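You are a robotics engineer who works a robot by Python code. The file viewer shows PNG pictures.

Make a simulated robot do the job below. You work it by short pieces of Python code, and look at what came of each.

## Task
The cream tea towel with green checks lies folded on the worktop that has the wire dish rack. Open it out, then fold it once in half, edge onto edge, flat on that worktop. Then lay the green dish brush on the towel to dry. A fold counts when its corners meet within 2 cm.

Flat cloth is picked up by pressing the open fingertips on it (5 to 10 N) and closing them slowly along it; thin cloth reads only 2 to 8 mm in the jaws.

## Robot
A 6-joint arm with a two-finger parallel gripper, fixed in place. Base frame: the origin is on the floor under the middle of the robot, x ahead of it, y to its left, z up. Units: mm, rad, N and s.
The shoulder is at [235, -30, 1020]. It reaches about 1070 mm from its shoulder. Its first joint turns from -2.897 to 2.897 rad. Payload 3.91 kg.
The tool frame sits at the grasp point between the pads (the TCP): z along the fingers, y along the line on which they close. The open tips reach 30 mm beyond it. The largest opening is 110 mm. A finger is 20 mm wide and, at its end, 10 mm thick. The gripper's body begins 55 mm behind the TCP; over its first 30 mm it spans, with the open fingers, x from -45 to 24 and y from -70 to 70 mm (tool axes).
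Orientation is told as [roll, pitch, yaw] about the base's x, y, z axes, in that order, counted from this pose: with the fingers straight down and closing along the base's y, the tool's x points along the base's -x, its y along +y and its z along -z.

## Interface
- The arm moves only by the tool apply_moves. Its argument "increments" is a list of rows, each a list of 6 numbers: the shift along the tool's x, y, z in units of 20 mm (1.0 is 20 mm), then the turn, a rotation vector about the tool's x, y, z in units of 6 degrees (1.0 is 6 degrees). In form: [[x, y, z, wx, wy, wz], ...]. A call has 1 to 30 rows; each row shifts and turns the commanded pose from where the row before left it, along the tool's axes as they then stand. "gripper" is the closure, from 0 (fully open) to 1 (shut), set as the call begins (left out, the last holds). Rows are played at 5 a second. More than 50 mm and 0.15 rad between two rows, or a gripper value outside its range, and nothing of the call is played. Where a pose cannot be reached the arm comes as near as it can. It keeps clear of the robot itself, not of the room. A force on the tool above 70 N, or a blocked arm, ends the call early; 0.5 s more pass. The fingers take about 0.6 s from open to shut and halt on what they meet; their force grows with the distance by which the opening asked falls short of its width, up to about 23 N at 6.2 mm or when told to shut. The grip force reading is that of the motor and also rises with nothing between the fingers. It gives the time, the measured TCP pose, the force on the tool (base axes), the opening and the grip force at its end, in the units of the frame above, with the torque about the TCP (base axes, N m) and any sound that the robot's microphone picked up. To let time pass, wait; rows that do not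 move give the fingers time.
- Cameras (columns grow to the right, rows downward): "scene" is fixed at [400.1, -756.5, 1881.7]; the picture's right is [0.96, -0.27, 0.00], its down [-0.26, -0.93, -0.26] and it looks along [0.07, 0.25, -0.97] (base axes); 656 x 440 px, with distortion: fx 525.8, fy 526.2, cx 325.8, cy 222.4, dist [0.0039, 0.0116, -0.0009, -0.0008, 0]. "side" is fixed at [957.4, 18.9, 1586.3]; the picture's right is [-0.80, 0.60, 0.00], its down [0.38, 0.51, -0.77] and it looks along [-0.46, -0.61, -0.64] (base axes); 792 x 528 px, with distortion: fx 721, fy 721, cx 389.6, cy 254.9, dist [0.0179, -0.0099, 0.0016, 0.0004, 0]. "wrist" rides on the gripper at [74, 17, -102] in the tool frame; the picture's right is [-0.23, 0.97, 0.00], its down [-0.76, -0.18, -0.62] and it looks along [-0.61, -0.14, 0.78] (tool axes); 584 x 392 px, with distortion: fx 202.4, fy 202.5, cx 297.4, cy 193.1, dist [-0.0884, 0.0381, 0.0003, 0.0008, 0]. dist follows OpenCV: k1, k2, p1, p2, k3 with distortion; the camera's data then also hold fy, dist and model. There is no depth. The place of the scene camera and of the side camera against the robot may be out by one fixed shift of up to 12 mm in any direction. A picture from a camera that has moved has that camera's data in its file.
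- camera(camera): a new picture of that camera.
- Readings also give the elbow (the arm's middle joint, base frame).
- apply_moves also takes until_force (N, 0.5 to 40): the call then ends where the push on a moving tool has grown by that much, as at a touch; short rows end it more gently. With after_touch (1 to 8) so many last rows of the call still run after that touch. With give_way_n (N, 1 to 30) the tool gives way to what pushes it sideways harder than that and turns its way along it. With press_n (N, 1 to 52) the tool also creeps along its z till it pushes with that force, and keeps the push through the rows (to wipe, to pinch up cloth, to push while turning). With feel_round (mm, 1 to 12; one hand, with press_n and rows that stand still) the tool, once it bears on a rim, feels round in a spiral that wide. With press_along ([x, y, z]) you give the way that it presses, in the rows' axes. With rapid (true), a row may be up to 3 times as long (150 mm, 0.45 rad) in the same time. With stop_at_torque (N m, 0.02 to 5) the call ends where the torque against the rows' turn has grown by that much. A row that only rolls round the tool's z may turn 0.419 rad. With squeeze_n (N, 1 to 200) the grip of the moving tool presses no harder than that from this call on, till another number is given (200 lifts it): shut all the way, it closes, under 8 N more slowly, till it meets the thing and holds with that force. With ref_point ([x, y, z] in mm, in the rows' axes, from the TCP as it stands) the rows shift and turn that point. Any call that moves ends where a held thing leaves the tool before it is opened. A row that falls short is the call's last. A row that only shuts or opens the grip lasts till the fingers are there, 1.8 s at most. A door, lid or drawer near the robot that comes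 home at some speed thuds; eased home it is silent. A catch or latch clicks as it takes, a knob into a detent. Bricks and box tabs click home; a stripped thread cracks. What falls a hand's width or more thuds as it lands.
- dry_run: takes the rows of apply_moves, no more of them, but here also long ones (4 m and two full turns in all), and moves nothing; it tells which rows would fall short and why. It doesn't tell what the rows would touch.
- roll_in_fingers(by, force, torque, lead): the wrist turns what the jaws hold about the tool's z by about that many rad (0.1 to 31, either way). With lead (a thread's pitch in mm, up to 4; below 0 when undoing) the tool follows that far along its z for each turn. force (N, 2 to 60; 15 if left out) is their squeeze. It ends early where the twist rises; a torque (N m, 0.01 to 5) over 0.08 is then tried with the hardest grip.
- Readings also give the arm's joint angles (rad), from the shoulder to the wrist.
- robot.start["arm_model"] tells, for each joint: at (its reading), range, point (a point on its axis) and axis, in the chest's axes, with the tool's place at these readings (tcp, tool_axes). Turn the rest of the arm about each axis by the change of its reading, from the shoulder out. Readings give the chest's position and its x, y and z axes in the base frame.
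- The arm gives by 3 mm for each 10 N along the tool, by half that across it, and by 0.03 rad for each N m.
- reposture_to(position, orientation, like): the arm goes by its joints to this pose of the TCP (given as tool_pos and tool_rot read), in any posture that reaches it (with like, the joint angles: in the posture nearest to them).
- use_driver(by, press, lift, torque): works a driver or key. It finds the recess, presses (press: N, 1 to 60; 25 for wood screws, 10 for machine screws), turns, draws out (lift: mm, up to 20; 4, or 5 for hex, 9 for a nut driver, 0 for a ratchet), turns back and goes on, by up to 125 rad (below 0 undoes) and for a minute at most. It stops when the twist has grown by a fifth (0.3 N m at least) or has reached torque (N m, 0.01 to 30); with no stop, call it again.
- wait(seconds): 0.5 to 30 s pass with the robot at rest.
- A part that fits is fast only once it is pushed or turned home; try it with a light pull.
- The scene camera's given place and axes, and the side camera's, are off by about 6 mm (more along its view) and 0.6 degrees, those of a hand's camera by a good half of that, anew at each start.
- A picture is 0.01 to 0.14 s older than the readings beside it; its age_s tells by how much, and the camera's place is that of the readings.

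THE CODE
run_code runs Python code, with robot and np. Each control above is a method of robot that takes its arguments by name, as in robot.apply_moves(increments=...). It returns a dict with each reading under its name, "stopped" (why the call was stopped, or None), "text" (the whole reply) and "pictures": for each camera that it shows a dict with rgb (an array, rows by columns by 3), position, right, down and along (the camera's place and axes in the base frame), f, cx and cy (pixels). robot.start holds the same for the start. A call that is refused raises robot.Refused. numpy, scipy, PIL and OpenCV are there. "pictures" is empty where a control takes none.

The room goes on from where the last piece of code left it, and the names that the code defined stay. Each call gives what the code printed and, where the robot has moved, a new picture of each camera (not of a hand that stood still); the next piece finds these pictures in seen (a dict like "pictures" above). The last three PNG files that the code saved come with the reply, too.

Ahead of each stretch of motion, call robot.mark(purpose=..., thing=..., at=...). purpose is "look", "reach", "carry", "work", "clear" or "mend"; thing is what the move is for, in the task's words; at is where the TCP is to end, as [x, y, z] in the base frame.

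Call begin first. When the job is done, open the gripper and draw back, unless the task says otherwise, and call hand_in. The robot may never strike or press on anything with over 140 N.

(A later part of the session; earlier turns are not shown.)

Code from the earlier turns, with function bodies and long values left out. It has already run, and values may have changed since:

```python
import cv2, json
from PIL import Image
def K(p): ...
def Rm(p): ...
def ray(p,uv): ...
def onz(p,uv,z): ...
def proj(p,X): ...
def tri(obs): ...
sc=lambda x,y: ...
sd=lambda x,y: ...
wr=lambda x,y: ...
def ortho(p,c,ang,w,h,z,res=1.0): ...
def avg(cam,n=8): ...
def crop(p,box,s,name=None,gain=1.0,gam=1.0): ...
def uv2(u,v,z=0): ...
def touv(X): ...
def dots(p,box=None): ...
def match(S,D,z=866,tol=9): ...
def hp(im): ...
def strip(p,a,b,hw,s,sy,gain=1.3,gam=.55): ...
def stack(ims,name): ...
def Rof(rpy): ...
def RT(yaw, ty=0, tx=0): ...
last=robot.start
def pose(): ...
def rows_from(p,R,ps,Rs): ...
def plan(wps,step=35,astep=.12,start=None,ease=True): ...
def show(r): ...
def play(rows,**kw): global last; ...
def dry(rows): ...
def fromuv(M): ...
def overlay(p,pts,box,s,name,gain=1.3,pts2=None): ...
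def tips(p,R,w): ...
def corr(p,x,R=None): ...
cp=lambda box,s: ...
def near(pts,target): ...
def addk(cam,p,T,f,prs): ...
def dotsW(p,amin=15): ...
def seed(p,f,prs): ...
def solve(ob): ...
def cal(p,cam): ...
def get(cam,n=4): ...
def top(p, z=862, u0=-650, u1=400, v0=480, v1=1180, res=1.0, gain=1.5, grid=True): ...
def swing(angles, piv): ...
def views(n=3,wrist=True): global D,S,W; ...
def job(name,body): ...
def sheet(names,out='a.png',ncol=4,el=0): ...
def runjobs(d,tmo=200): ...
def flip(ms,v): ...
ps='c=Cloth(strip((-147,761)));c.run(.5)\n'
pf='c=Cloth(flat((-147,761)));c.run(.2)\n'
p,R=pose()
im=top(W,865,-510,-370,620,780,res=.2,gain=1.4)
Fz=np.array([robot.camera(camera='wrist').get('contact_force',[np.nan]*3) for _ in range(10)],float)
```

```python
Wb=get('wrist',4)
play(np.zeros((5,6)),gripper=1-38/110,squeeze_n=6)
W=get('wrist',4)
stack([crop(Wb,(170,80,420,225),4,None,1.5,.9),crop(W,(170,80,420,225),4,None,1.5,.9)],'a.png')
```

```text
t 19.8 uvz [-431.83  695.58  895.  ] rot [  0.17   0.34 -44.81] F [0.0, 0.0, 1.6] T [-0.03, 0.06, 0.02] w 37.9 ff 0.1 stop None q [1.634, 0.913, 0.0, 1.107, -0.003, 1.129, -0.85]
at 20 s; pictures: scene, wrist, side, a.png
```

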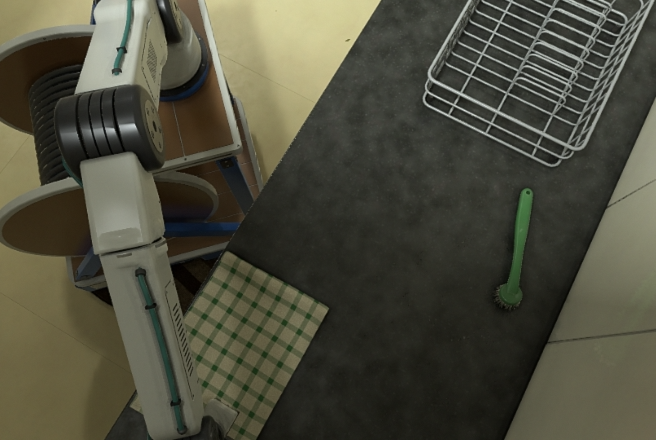

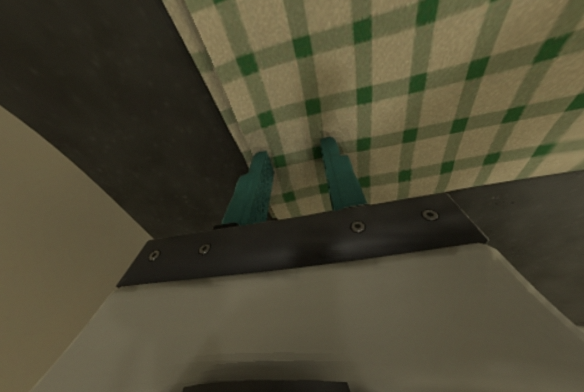

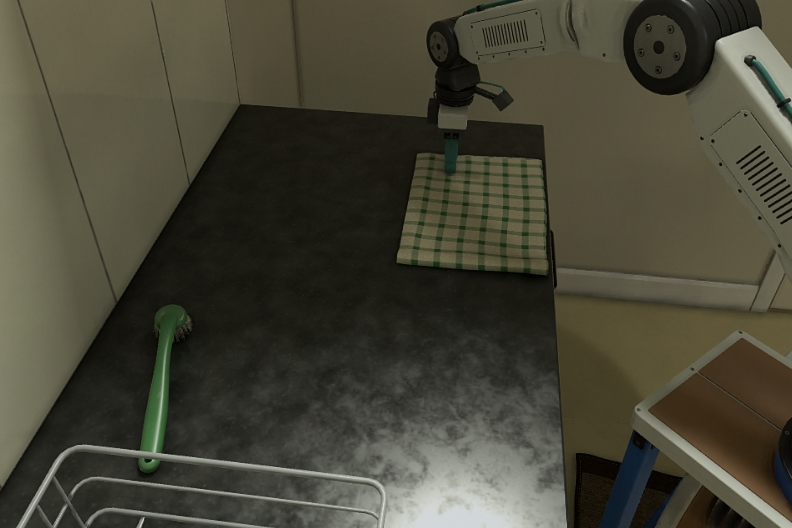

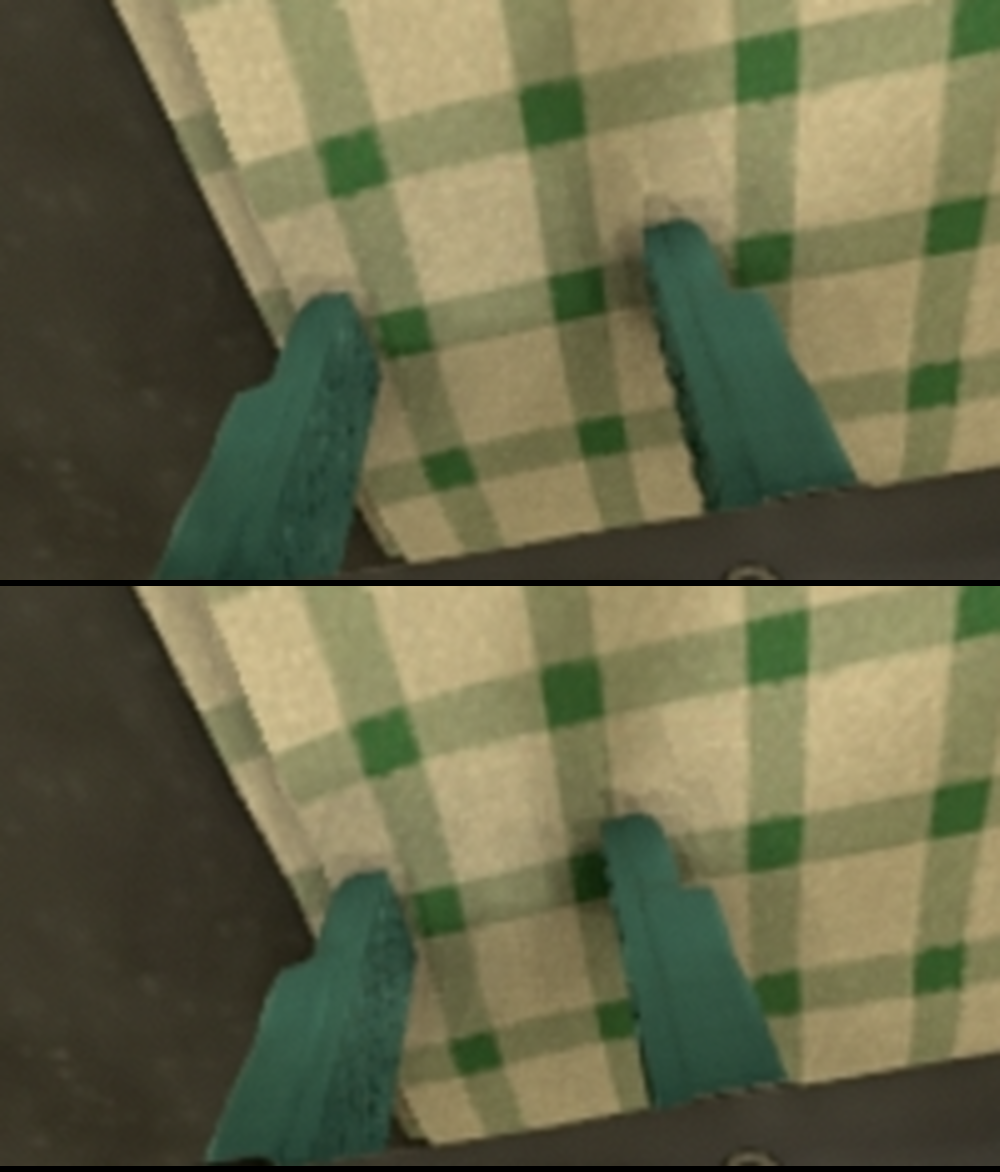

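```python
robot.mark(purpose='mend',thing='tea towel',at=uv2(-447,680,894.5).tolist())
play(np.zeros((3,6)),gripper=1-56/110)
W=get('wrist',4)
def tipz(w=None):
    p,R=pose();w=last['grip_width'] if w is None else w
    return touv(np.array([p+R@np.array([0,s*(w/2+2),30]) for s in(-1,1)]))
print(tipz())
stack([top(W,865,-510,-370,620,780,res=.2,gain=1.4)],'a.png')
```

```text
t 21.0 uvz [-431.41  695.44  895.1 ] rot [  0.17   0.34 -44.81] F [0.6, 0.3, 1.5] T [-0.01, 0.01, -0.03] w 56.0 ff 0.0 stop None q [1.634, 0.911, 0.0, 1.108, -0.003, 1.129, -0.85]
[[-461.32  695.36  865.01]
 [-401.32  695.16  865.19]]
at 21 s; pictures: scene, wrist, side, a.png
```

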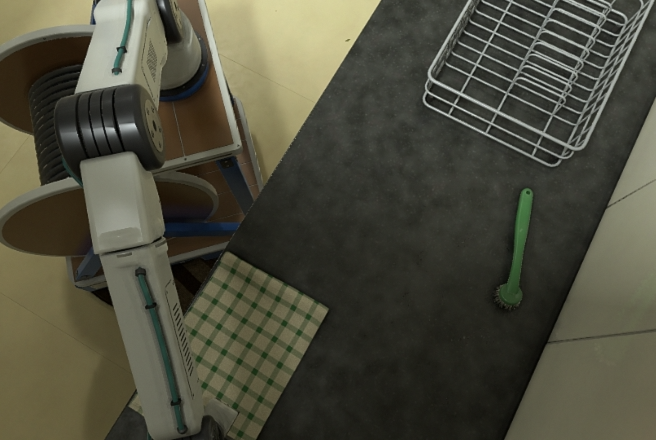

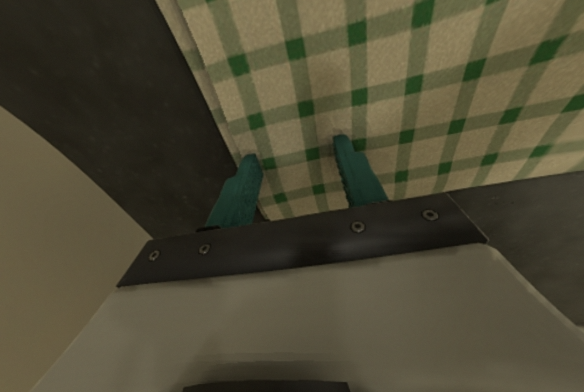

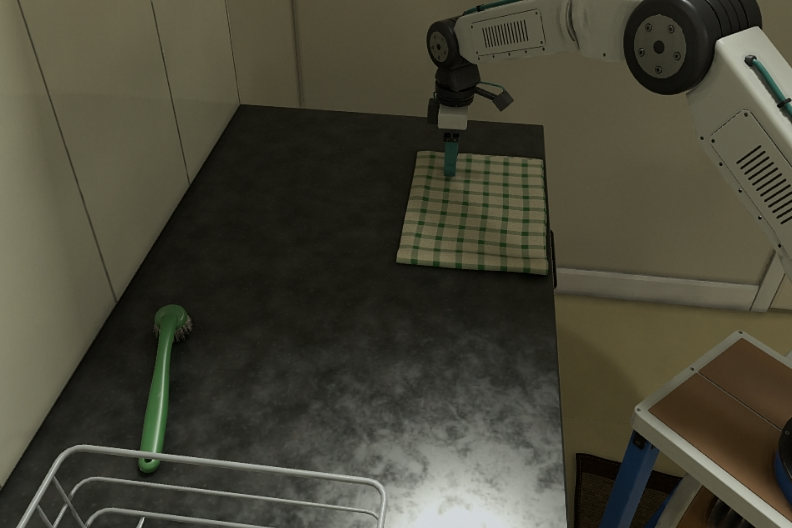

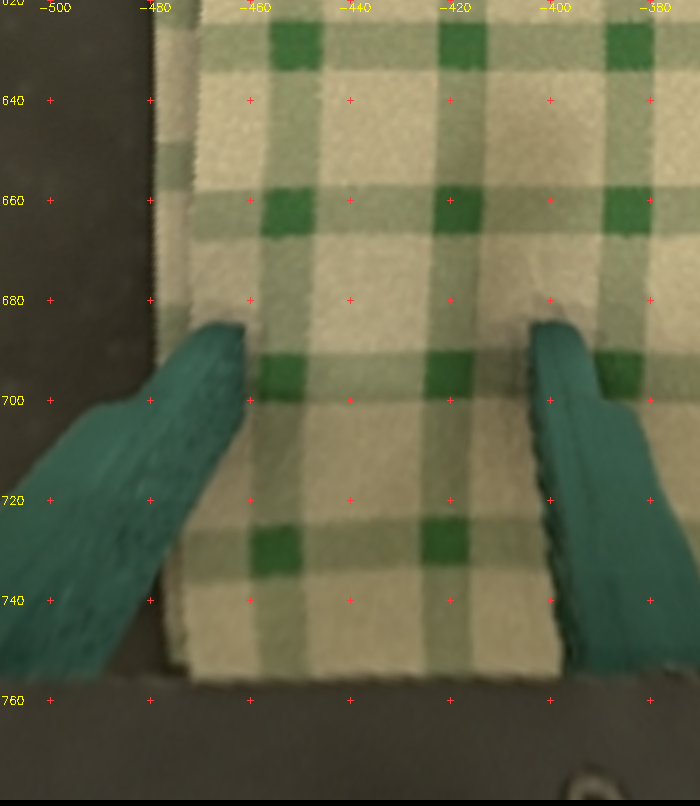

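```python
p,R=pose();Rg=RT(-45,0,-1.5)
play(plan([(p+[0,0,5],R),(uv2(-440,686,902),Rg),(uv2(-446.5,680,899.5),Rg)],step=6,ease=False))
print(tipz())
play([[0,0,.05,0,0,0]]*2+[[0,0,.025,0,0,0]]*14,until_force=2)
print(tipz())
play(np.zeros((3,6)))
W=get('wrist',4);print(tipz())
stack([top(W,864,-510,-370,620,780,res=.2,gain=1.4)],'a.png')
```

```text
t 22.4 uvz [-446.75  681.65  900.6 ] rot [  1.32   0.06 -45.26] F [-0.4, -0.7, -0.2] T [-0.02, 0.0, 0.0] w 55.9 ff 0.1 stop None q [1.665, 0.916, 0.0, 1.089, 0.016, 1.155, -0.88]
[[-476.    681.49  869.92]
 [-416.12  681.76  871.3 ]]
t 26.1 uvz [-447.88  680.1   893.7 ] rot [  1.2    0.06 -45.26] F [-0.1, 0.2, 1.0] T [-0.01, 0.04, -0.01] w 55.9 ff 0.0 stop stopped in row 16: the force on the tool changed by as much as was asked; the commanded pose now lies on the row's line, as far along as the tool got q [1.665, 0.923, 0.0, 1.093, 0.014, 1.145, -0.88]
[[-477.19  679.93  863.08]
 [-417.31  680.21  864.34]]
t 26.8 uvz [-445.62  679.53  894.2 ] rot [  1.2    0.06 -45.26] F [-0.6, -0.4, 0.9] T [-0.03, -0.02, 0.0] w 55.9 ff 0.0 stop None q [1.665, 0.922, 0.0, 1.096, 0.014, 1.143, -0.88]
[[-474.93  679.36  863.58]
 [-415.05  679.64  864.84]]
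at 27 s; pictures: scene, wrist, side, a.png
```

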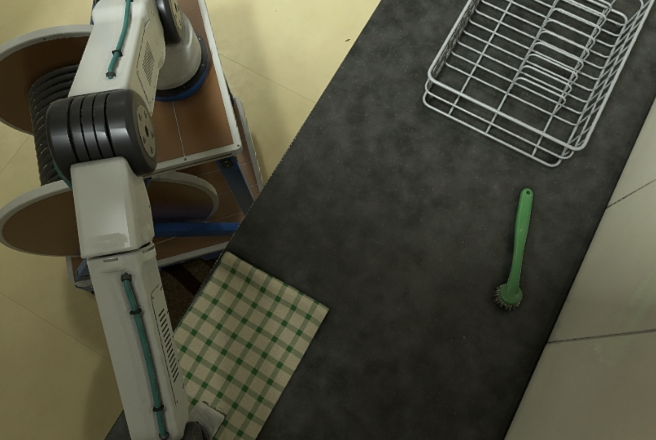

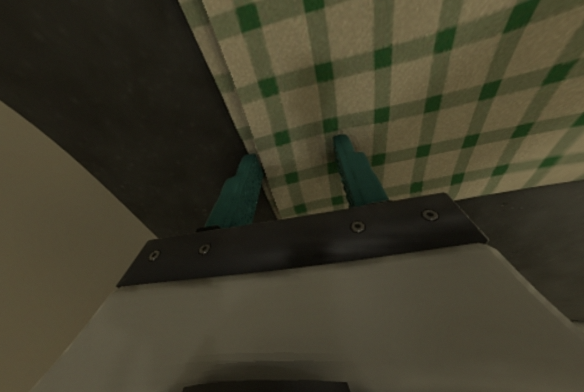

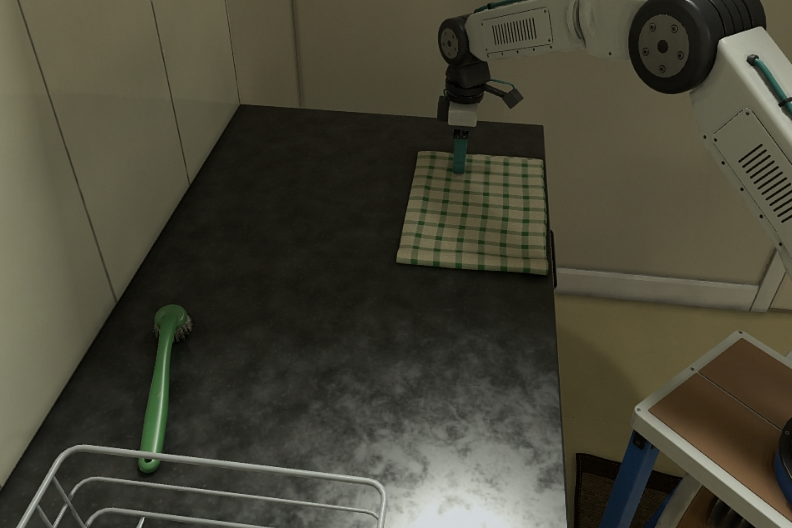

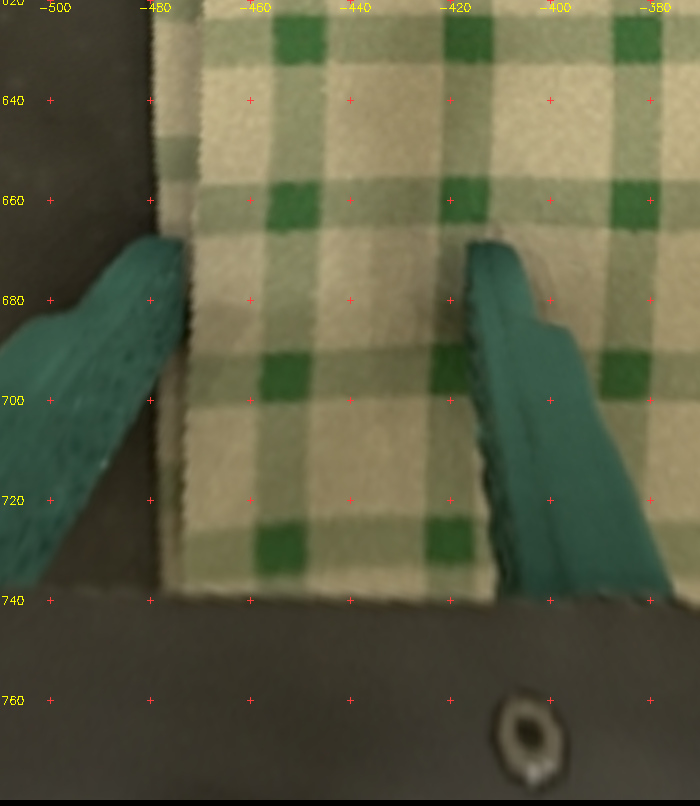

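```python
robot.mark(purpose='reach',thing='tea towel',at=uv2(-446,680,893.5).tolist())
play([[0,0,.025,0,0,0]]+[[0]*6]*3);print(tipz())
Wb=get('wrist',4)
play(np.zeros((4,6)),gripper=1-42/110,squeeze_n=6);print(tipz())
W=get('wrist',4)
stack([crop(Wb,(170,80,420,225),4,None,1.5,.9),crop(W,(170,80,420,225),4,None,1.5,.9)],'a.png')
```

```text
t 27.7 uvz [-447.03  680.8   893.8 ] rot [  1.2    0.06 -45.26] F [0.0, 0.1, 1.9] T [0.0, 0.04, 0.06] w 55.9 ff 0.1 stop None q [1.665, 0.923, 0.0, 1.093, 0.014, 1.145, -0.881]
[[-476.35  680.64  863.18]
 [-416.46  680.91  864.44]]
t 29.9 uvz [-446.75  681.09  893.7 ] rot [  1.2    0.17 -45.26] F [0.3, 0.0, 0.4] T [0.03, -0.04, -0.03] w 41.8 ff 0.5 stop None q [1.665, 0.923, 0.0, 1.093, 0.012, 1.145, -0.88]
[[-469.01  680.89  863.23]
 [-423.23  681.1   864.19]]
at 30 s; pictures: scene, wrist, side, a.png
```

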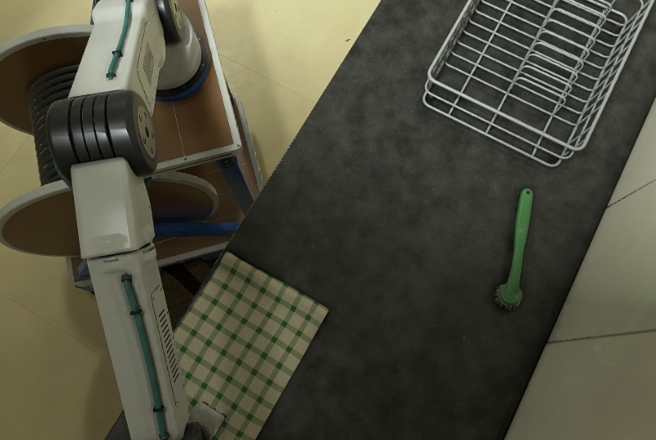

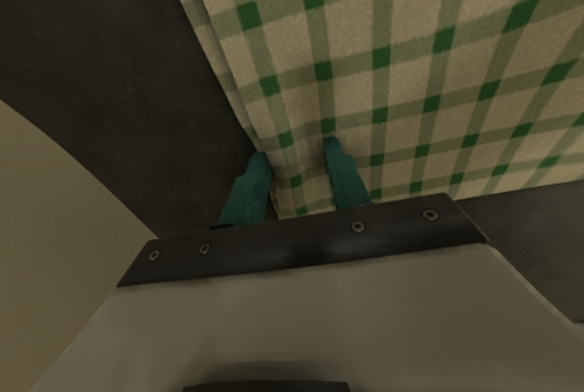

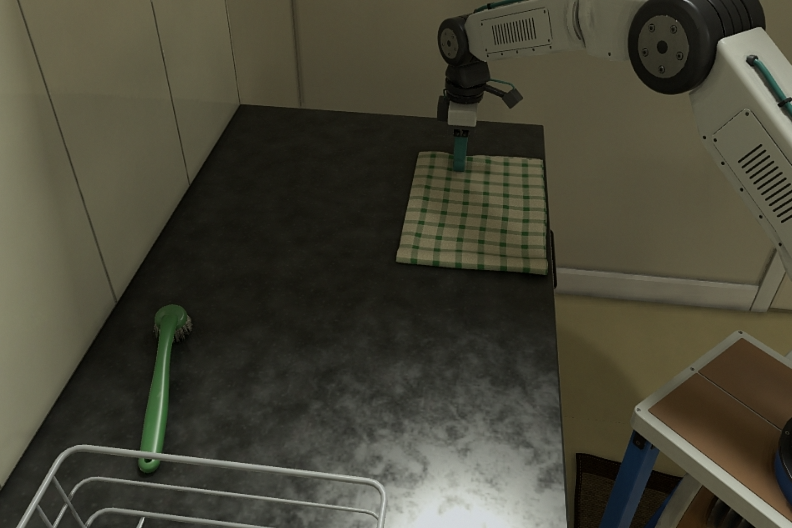

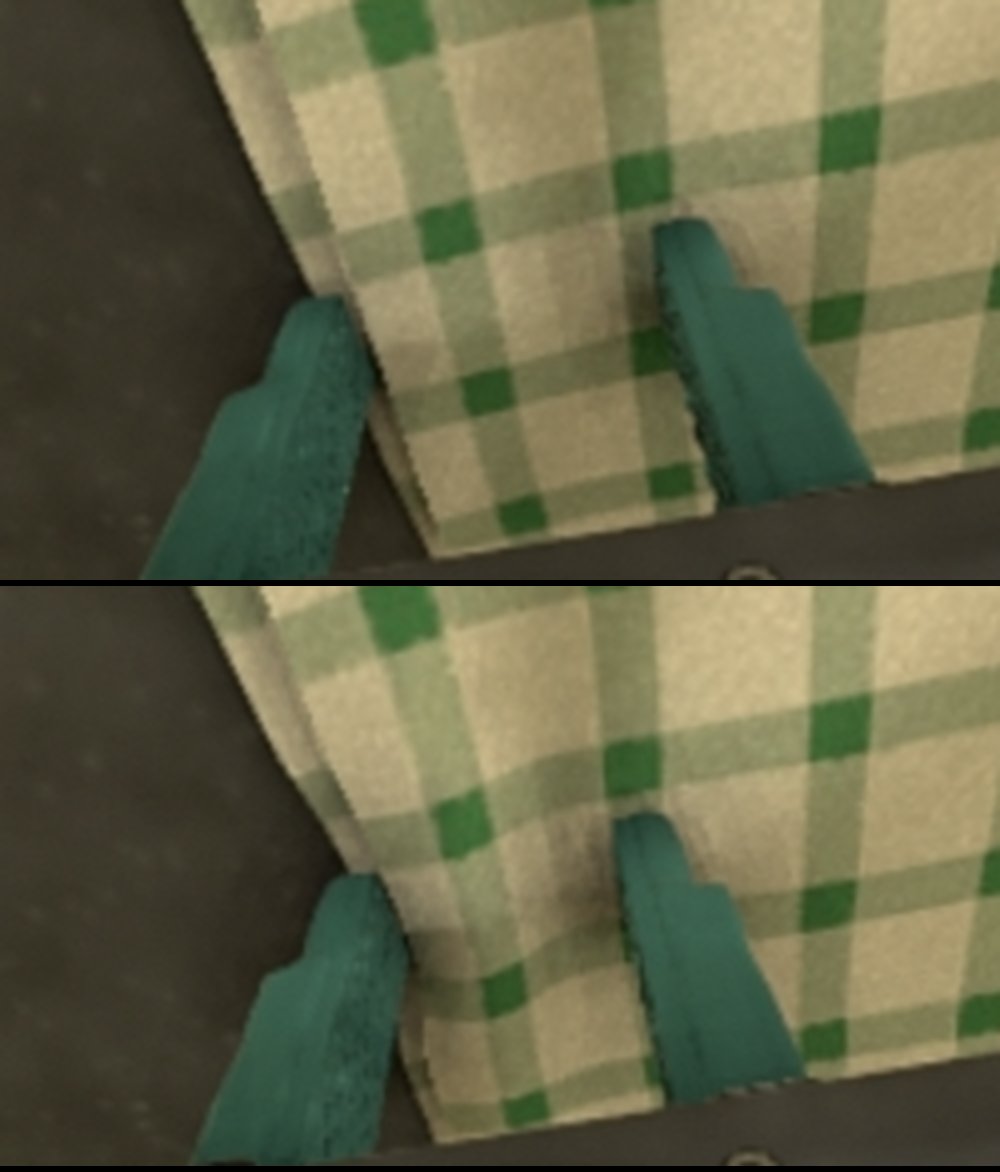

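```python
W=get('wrist',12)
Image.fromarray(np.hstack([crop(Wb,(225,105,295,222),9,None,1.7,.9),crop(W,(225,105,295,222),9,None,1.7,.9)])).save('a.png')
D=get('side',8);crop(D,(405,135,520,190),10,'b.png',1.6,.9);
```

```text
at 30 s; pictures: a.png, b.png
```

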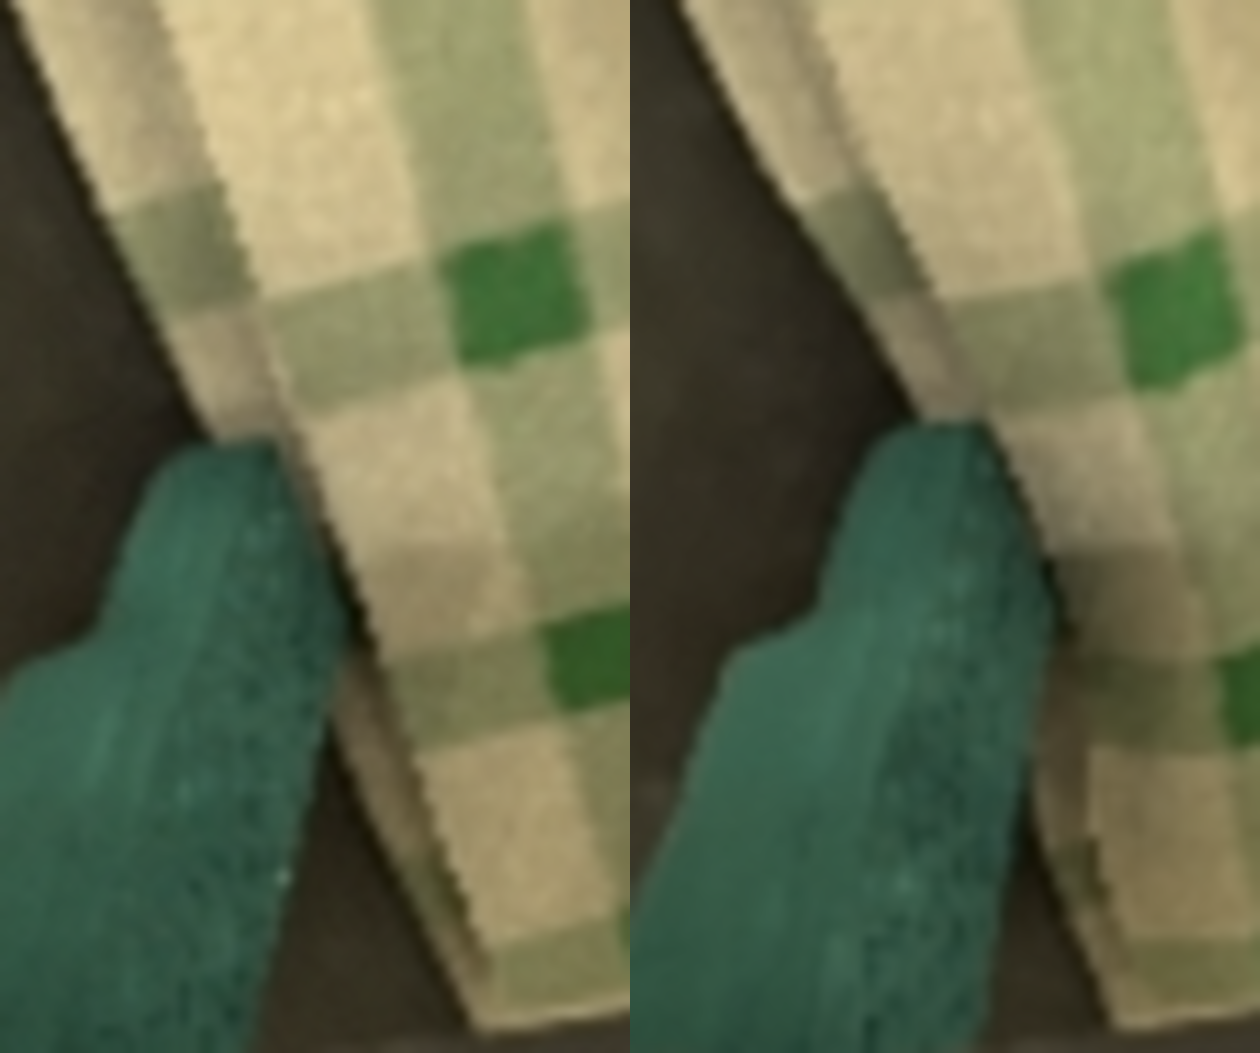

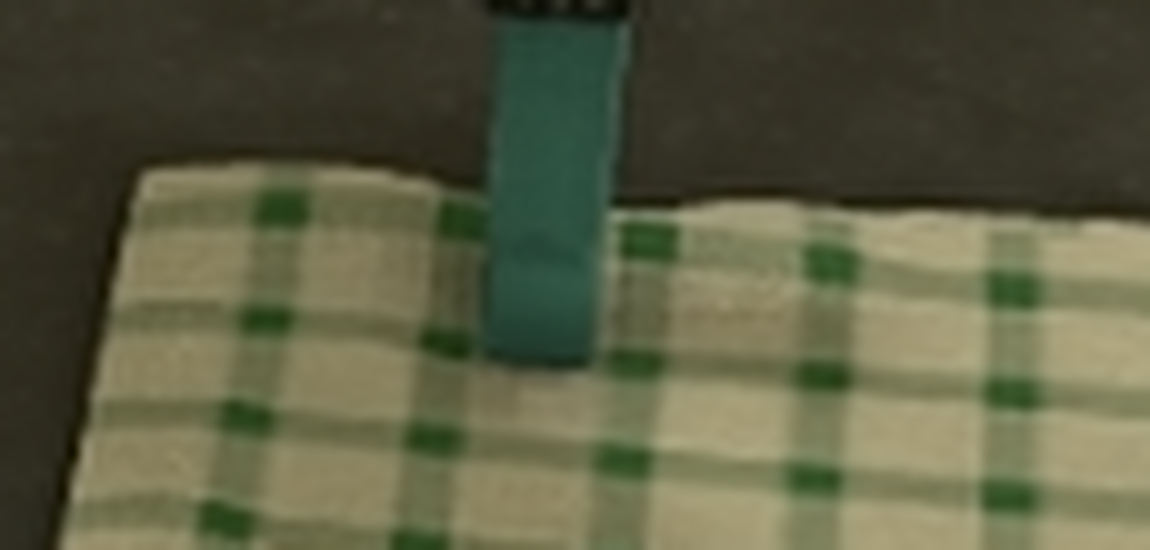

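```python
Wb=W
play([[0,0,-.05,0,0,0]]+[[0]*6]*3);print(tipz())
W=get('wrist',8)
Image.fromarray(np.hstack([crop(Wb,(225,105,335,222),6,None,1.7,.9),crop(W,(225,105,335,222),6,None,1.7,.9)])).save('a.png')
```

```text
t 30.8 uvz [-447.03  680.8   893.9 ] rot [  1.2    0.17 -45.26] F [0.4, 0.8, 0.1] T [0.02, -0.04, 0.0] w 41.8 ff 0.1 stop None q [1.665, 0.923, 0.0, 1.093, 0.014, 1.145, -0.88]
[[-469.3   680.61  863.43]
 [-423.51  680.82  864.39]]
at 31 s; pictures: scene, wrist, side, a.png
```

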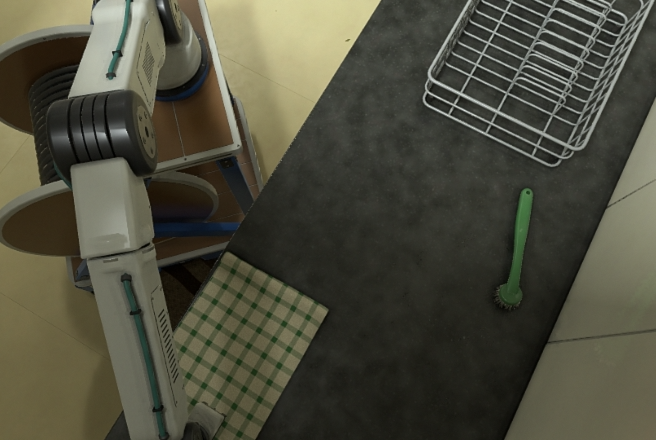

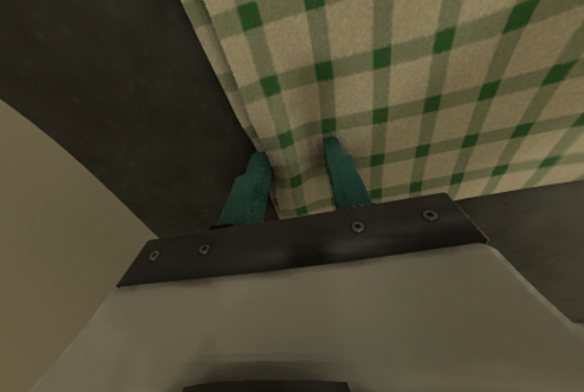

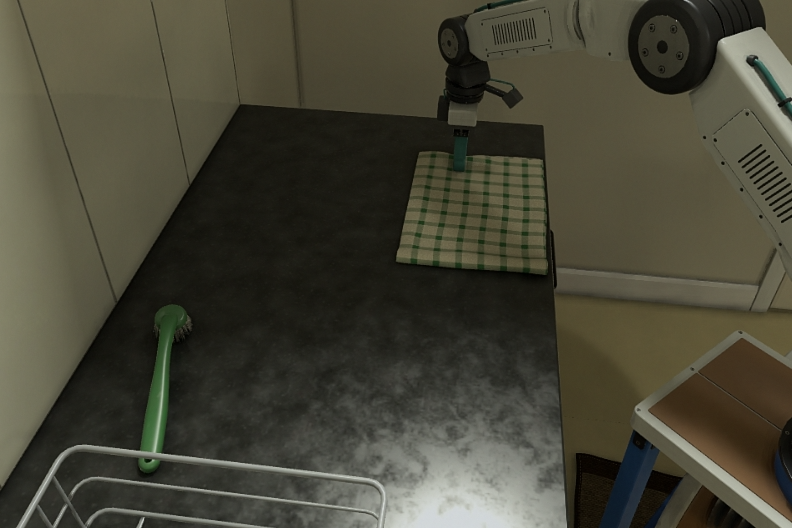

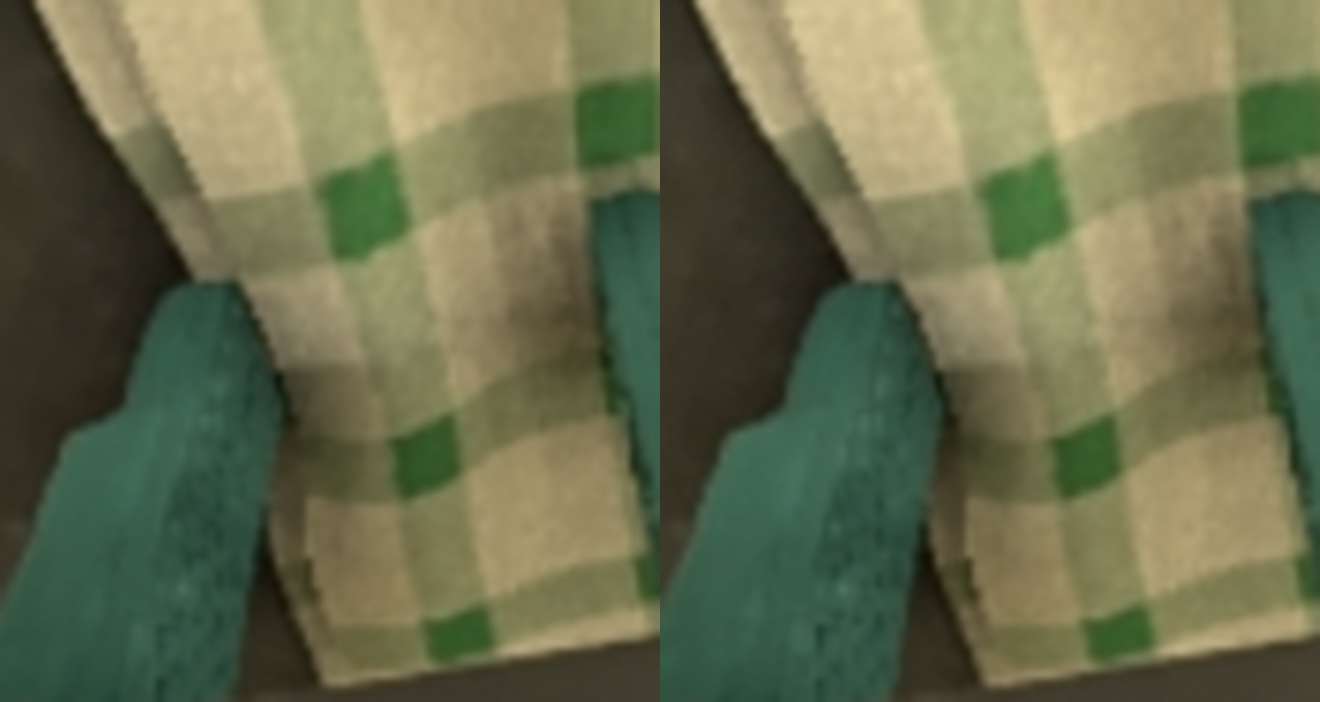

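```python
Wb=W
play([[0,0,-.06,0,0,0]]+[[0]*6]*3);print(tipz())
W=get('wrist',8)
Image.fromarray(np.hstack([crop(Wb,(225,105,335,222),6,None,1.7,.9),crop(W,(225,105,335,222),6,None,1.7,.9)])).save('a.png')
def shift(A,B,box):
    a=A['rgb'][box[1]:box[3],box[0]:box[2]].mean(-1).astype(np.float32);b=B['rgb'][box[1]:box[3],box[0]:box[2]].mean(-1).astype(np.float32)
    return cv2.findTransformECC(a,b,np.eye(2,3,dtype=np.float32),cv2.MOTION_TRANSLATION)[1][:,2]
print(shift(Wb,W,(400,80,480,170)),shift(Wb,W,(300,5,400,60)))
```

```text
t 31.7 uvz [-446.26  681.16  893.4 ] rot [  1.2    0.17 -45.26] F [0.6, -0.2, 0.5] T [0.02, 0.02, -0.02] w 41.7 ff 0.1 stop None q [1.665, 0.923, 0.0, 1.091, 0.012, 1.147, -0.88]
[[-468.47  680.96  862.93]
 [-422.78  681.18  863.89]]
[ 0.3  -0.69] [ 1.11 -0.64]
at 32 s; pictures: scene, wrist, side, a.png
```

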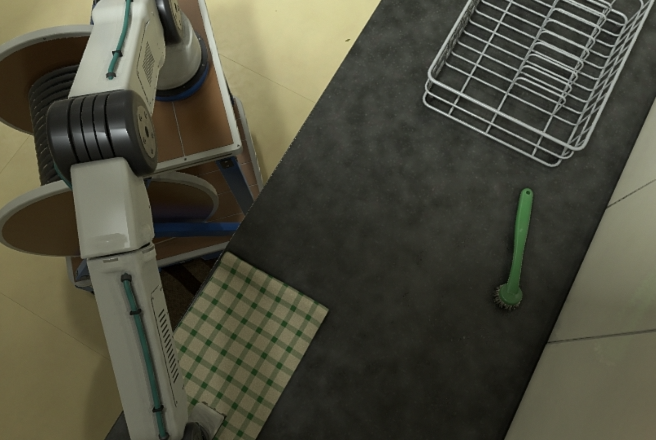

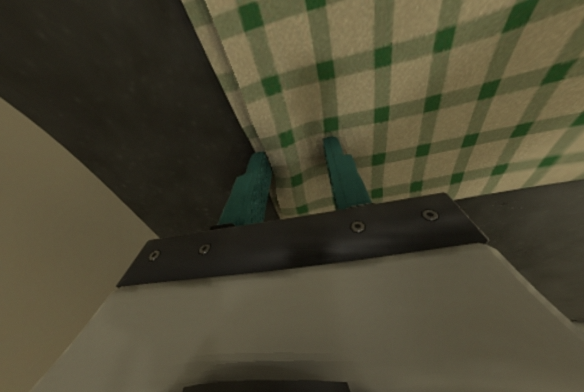

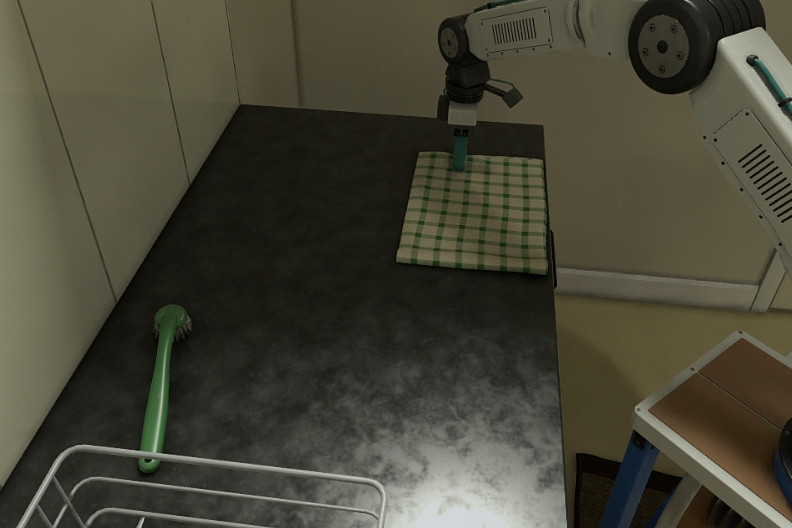

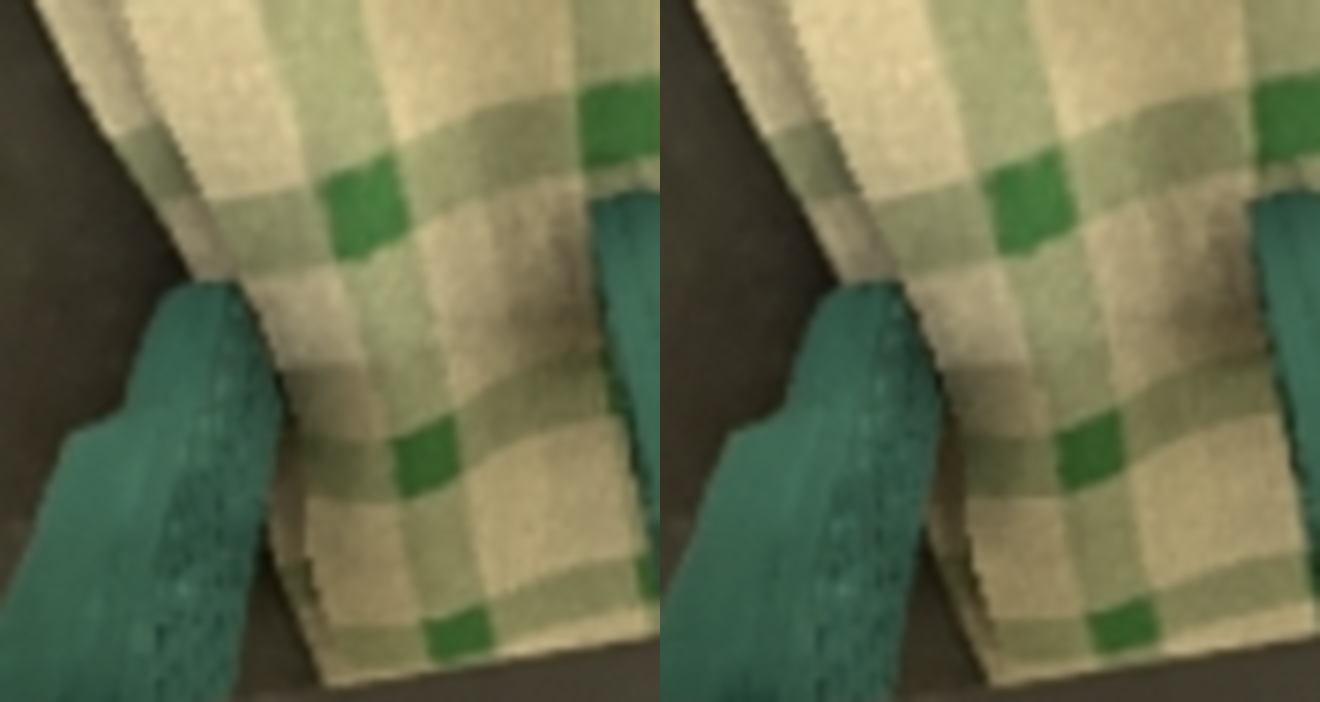

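```python
Wb=W
play(np.zeros((3,6)),gripper=1-29/110);print(tipz())
W=get('wrist',8)
Image.fromarray(np.hstack([crop(Wb,(225,95,335,222),6,None,1.7,.9),crop(W,(225,95,335,222),6,None,1.7,.9)])).save('a.png')
```

```text
t 34.3 uvz [-447.53  679.88  894.3 ] rot [  1.49  -0.17 -45.32] F [-0.7, 0.3, -0.2] T [0.03, -0.01, -0.01] w 28.8 ff 0.1 stop None q [1.669, 0.922, 0.0, 1.091, 0.021, 1.147, -0.887]
[[-463.14  679.89  863.88]
 [-430.35  680.07  864.74]]
at 34 s; pictures: scene, wrist, side, a.png
```

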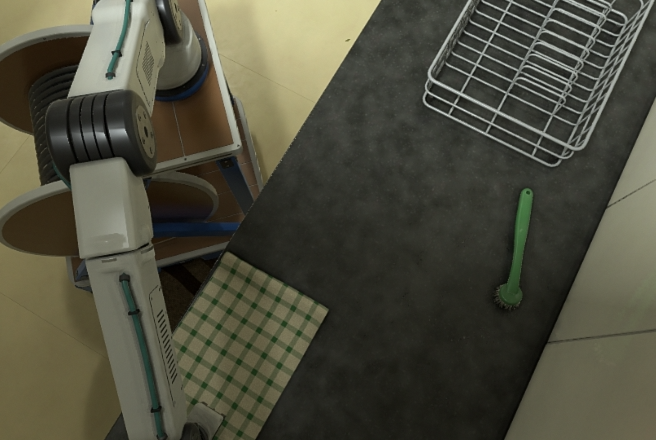

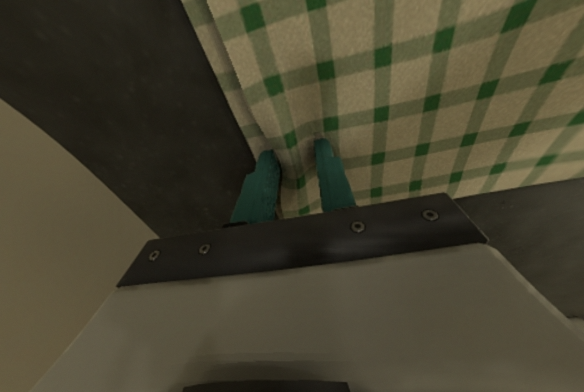

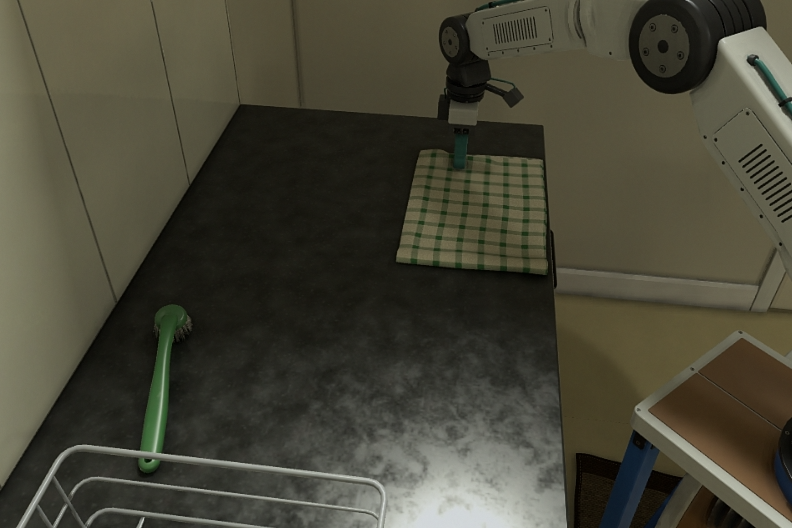

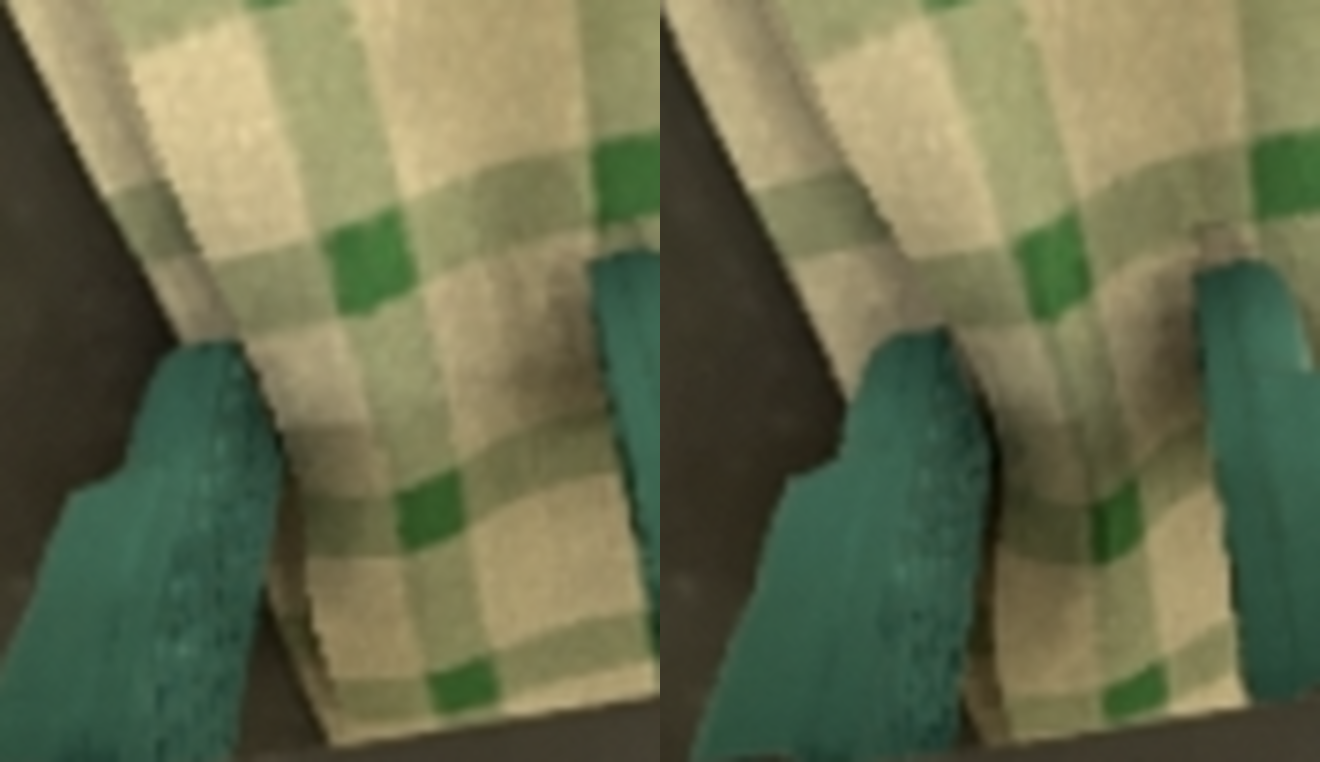

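```python
Wb=W
play(np.zeros((2,6)),gripper=1-16/110)
Wm=get('wrist',4)
play(np.zeros((3,6)),gripper=1,squeeze_n=20);print(tipz())
W=get('wrist',8)
Image.fromarray(np.hstack([crop(Wm,(225,95,335,222),6,None,1.7,.9),crop(W,(225,95,335,222),6,None,1.7,.9)])).save('a.png')
```

```text
t 35.7 uvz [-447.32  679.67  893.9 ] rot [  1.6   -0.06 -45.26] F [0.0, 1.0, 0.6] T [0.03, -0.01, -0.03] w 14.3 ff 0.1 stop None q [1.669, 0.922, 0.0, 1.093, 0.021, 1.147, -0.887]
t 37.4 uvz [-446.96  679.88  894.2 ] rot [  1.66  -0.06 -45.26] F [0.8, 0.9, 1.4] T [0.04, 0.0, -0.01] w 6.3 ff 21.6 stop None q [1.669, 0.923, 0.0, 1.091, 0.023, 1.15, -0.887]
[[-451.24  679.89  864.06]
 [-440.94  679.94  864.36]]
at 37 s; pictures: scene, wrist, side, a.png
```

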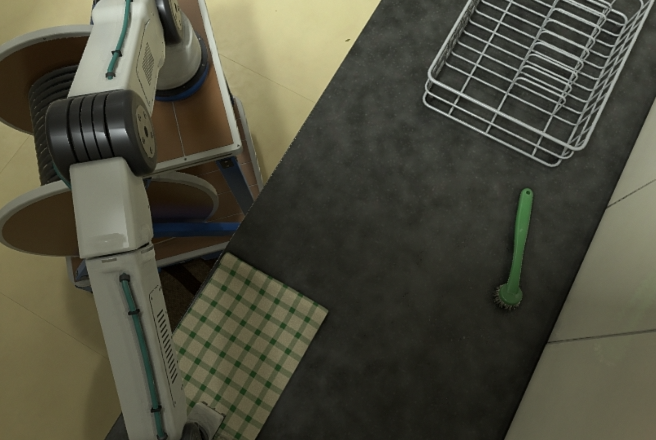

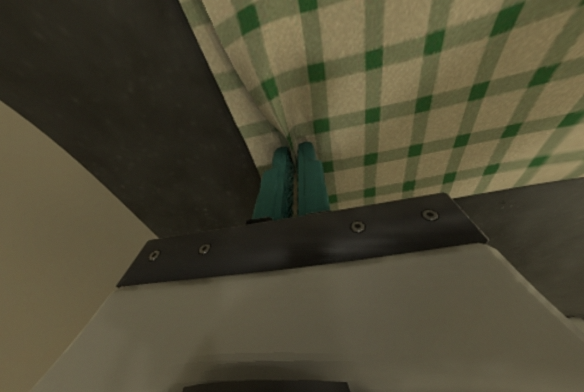

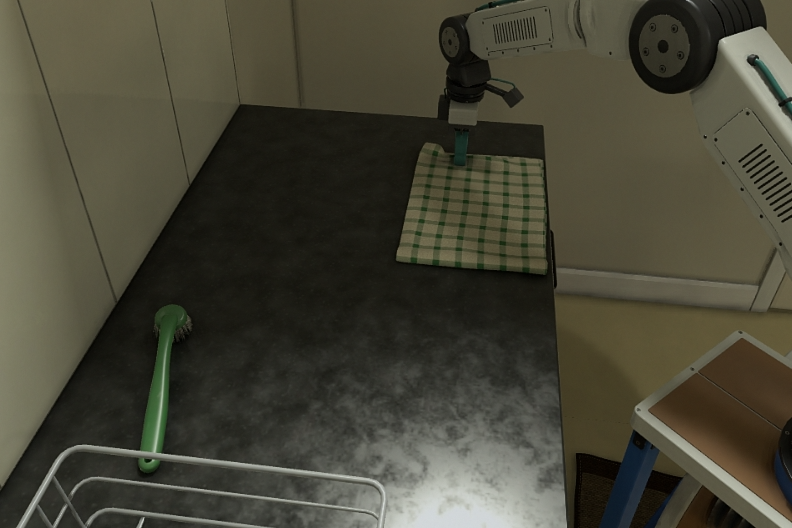

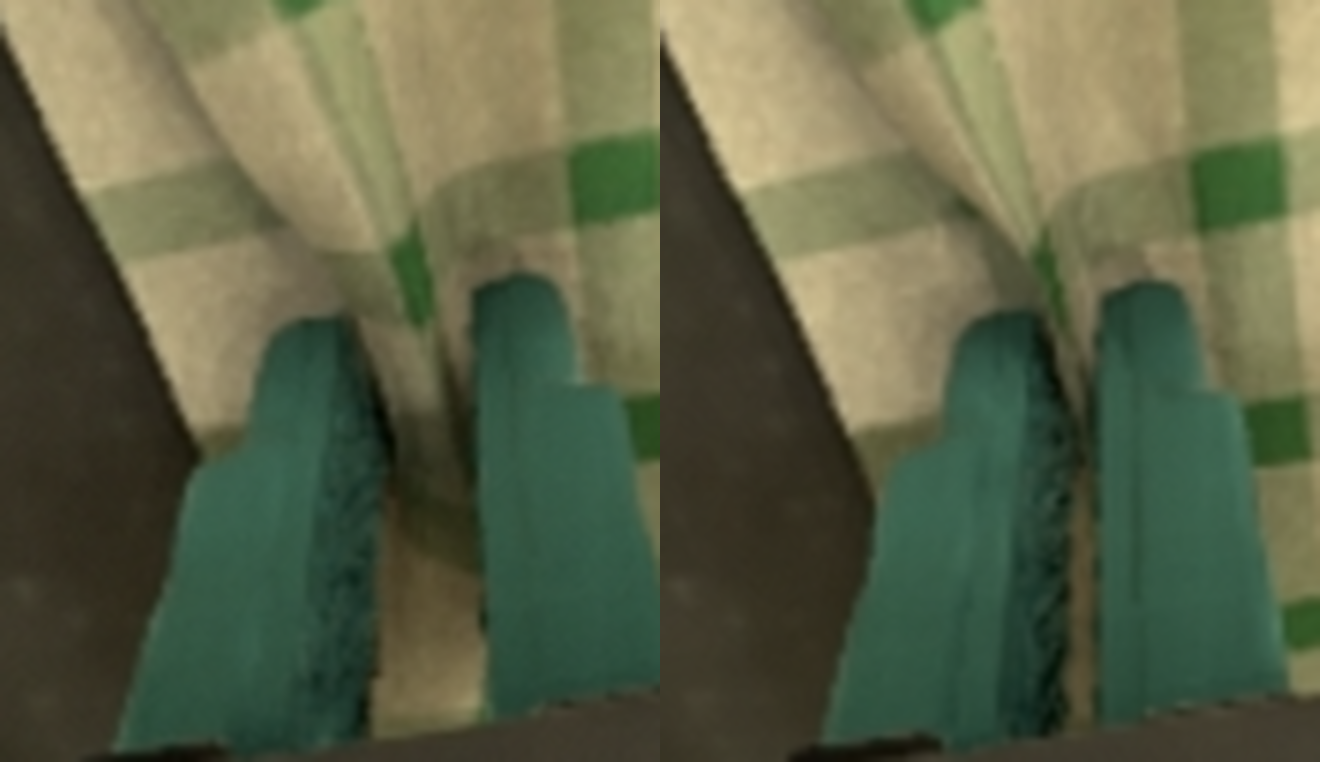

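```python
def flip2(h,ks=.08,Lg=12):
    return f'c=Cloth(pack((-147,761)),ks={ks},Lg={Lg});c.run(.4)\n'+f'c.move([(311,-70),(311,70),(311,-94),(311,94)],[(-410,680,{min(h*.7,130)}),(-290,680,{h*.95}),(-147,680,{h}),(60,680,{min(h*.9,190)}),(165,680,15)],snaps=3)'
runjobs({'p1':flip2(50),'p2':flip2(90)})
runjobs({'p3':flip2(140),'p4':flip2(260)})
sheet(['p1','p2','p3','p4'])
```

```text
29 s
29 s
at 37 s; pictures: a.png
```

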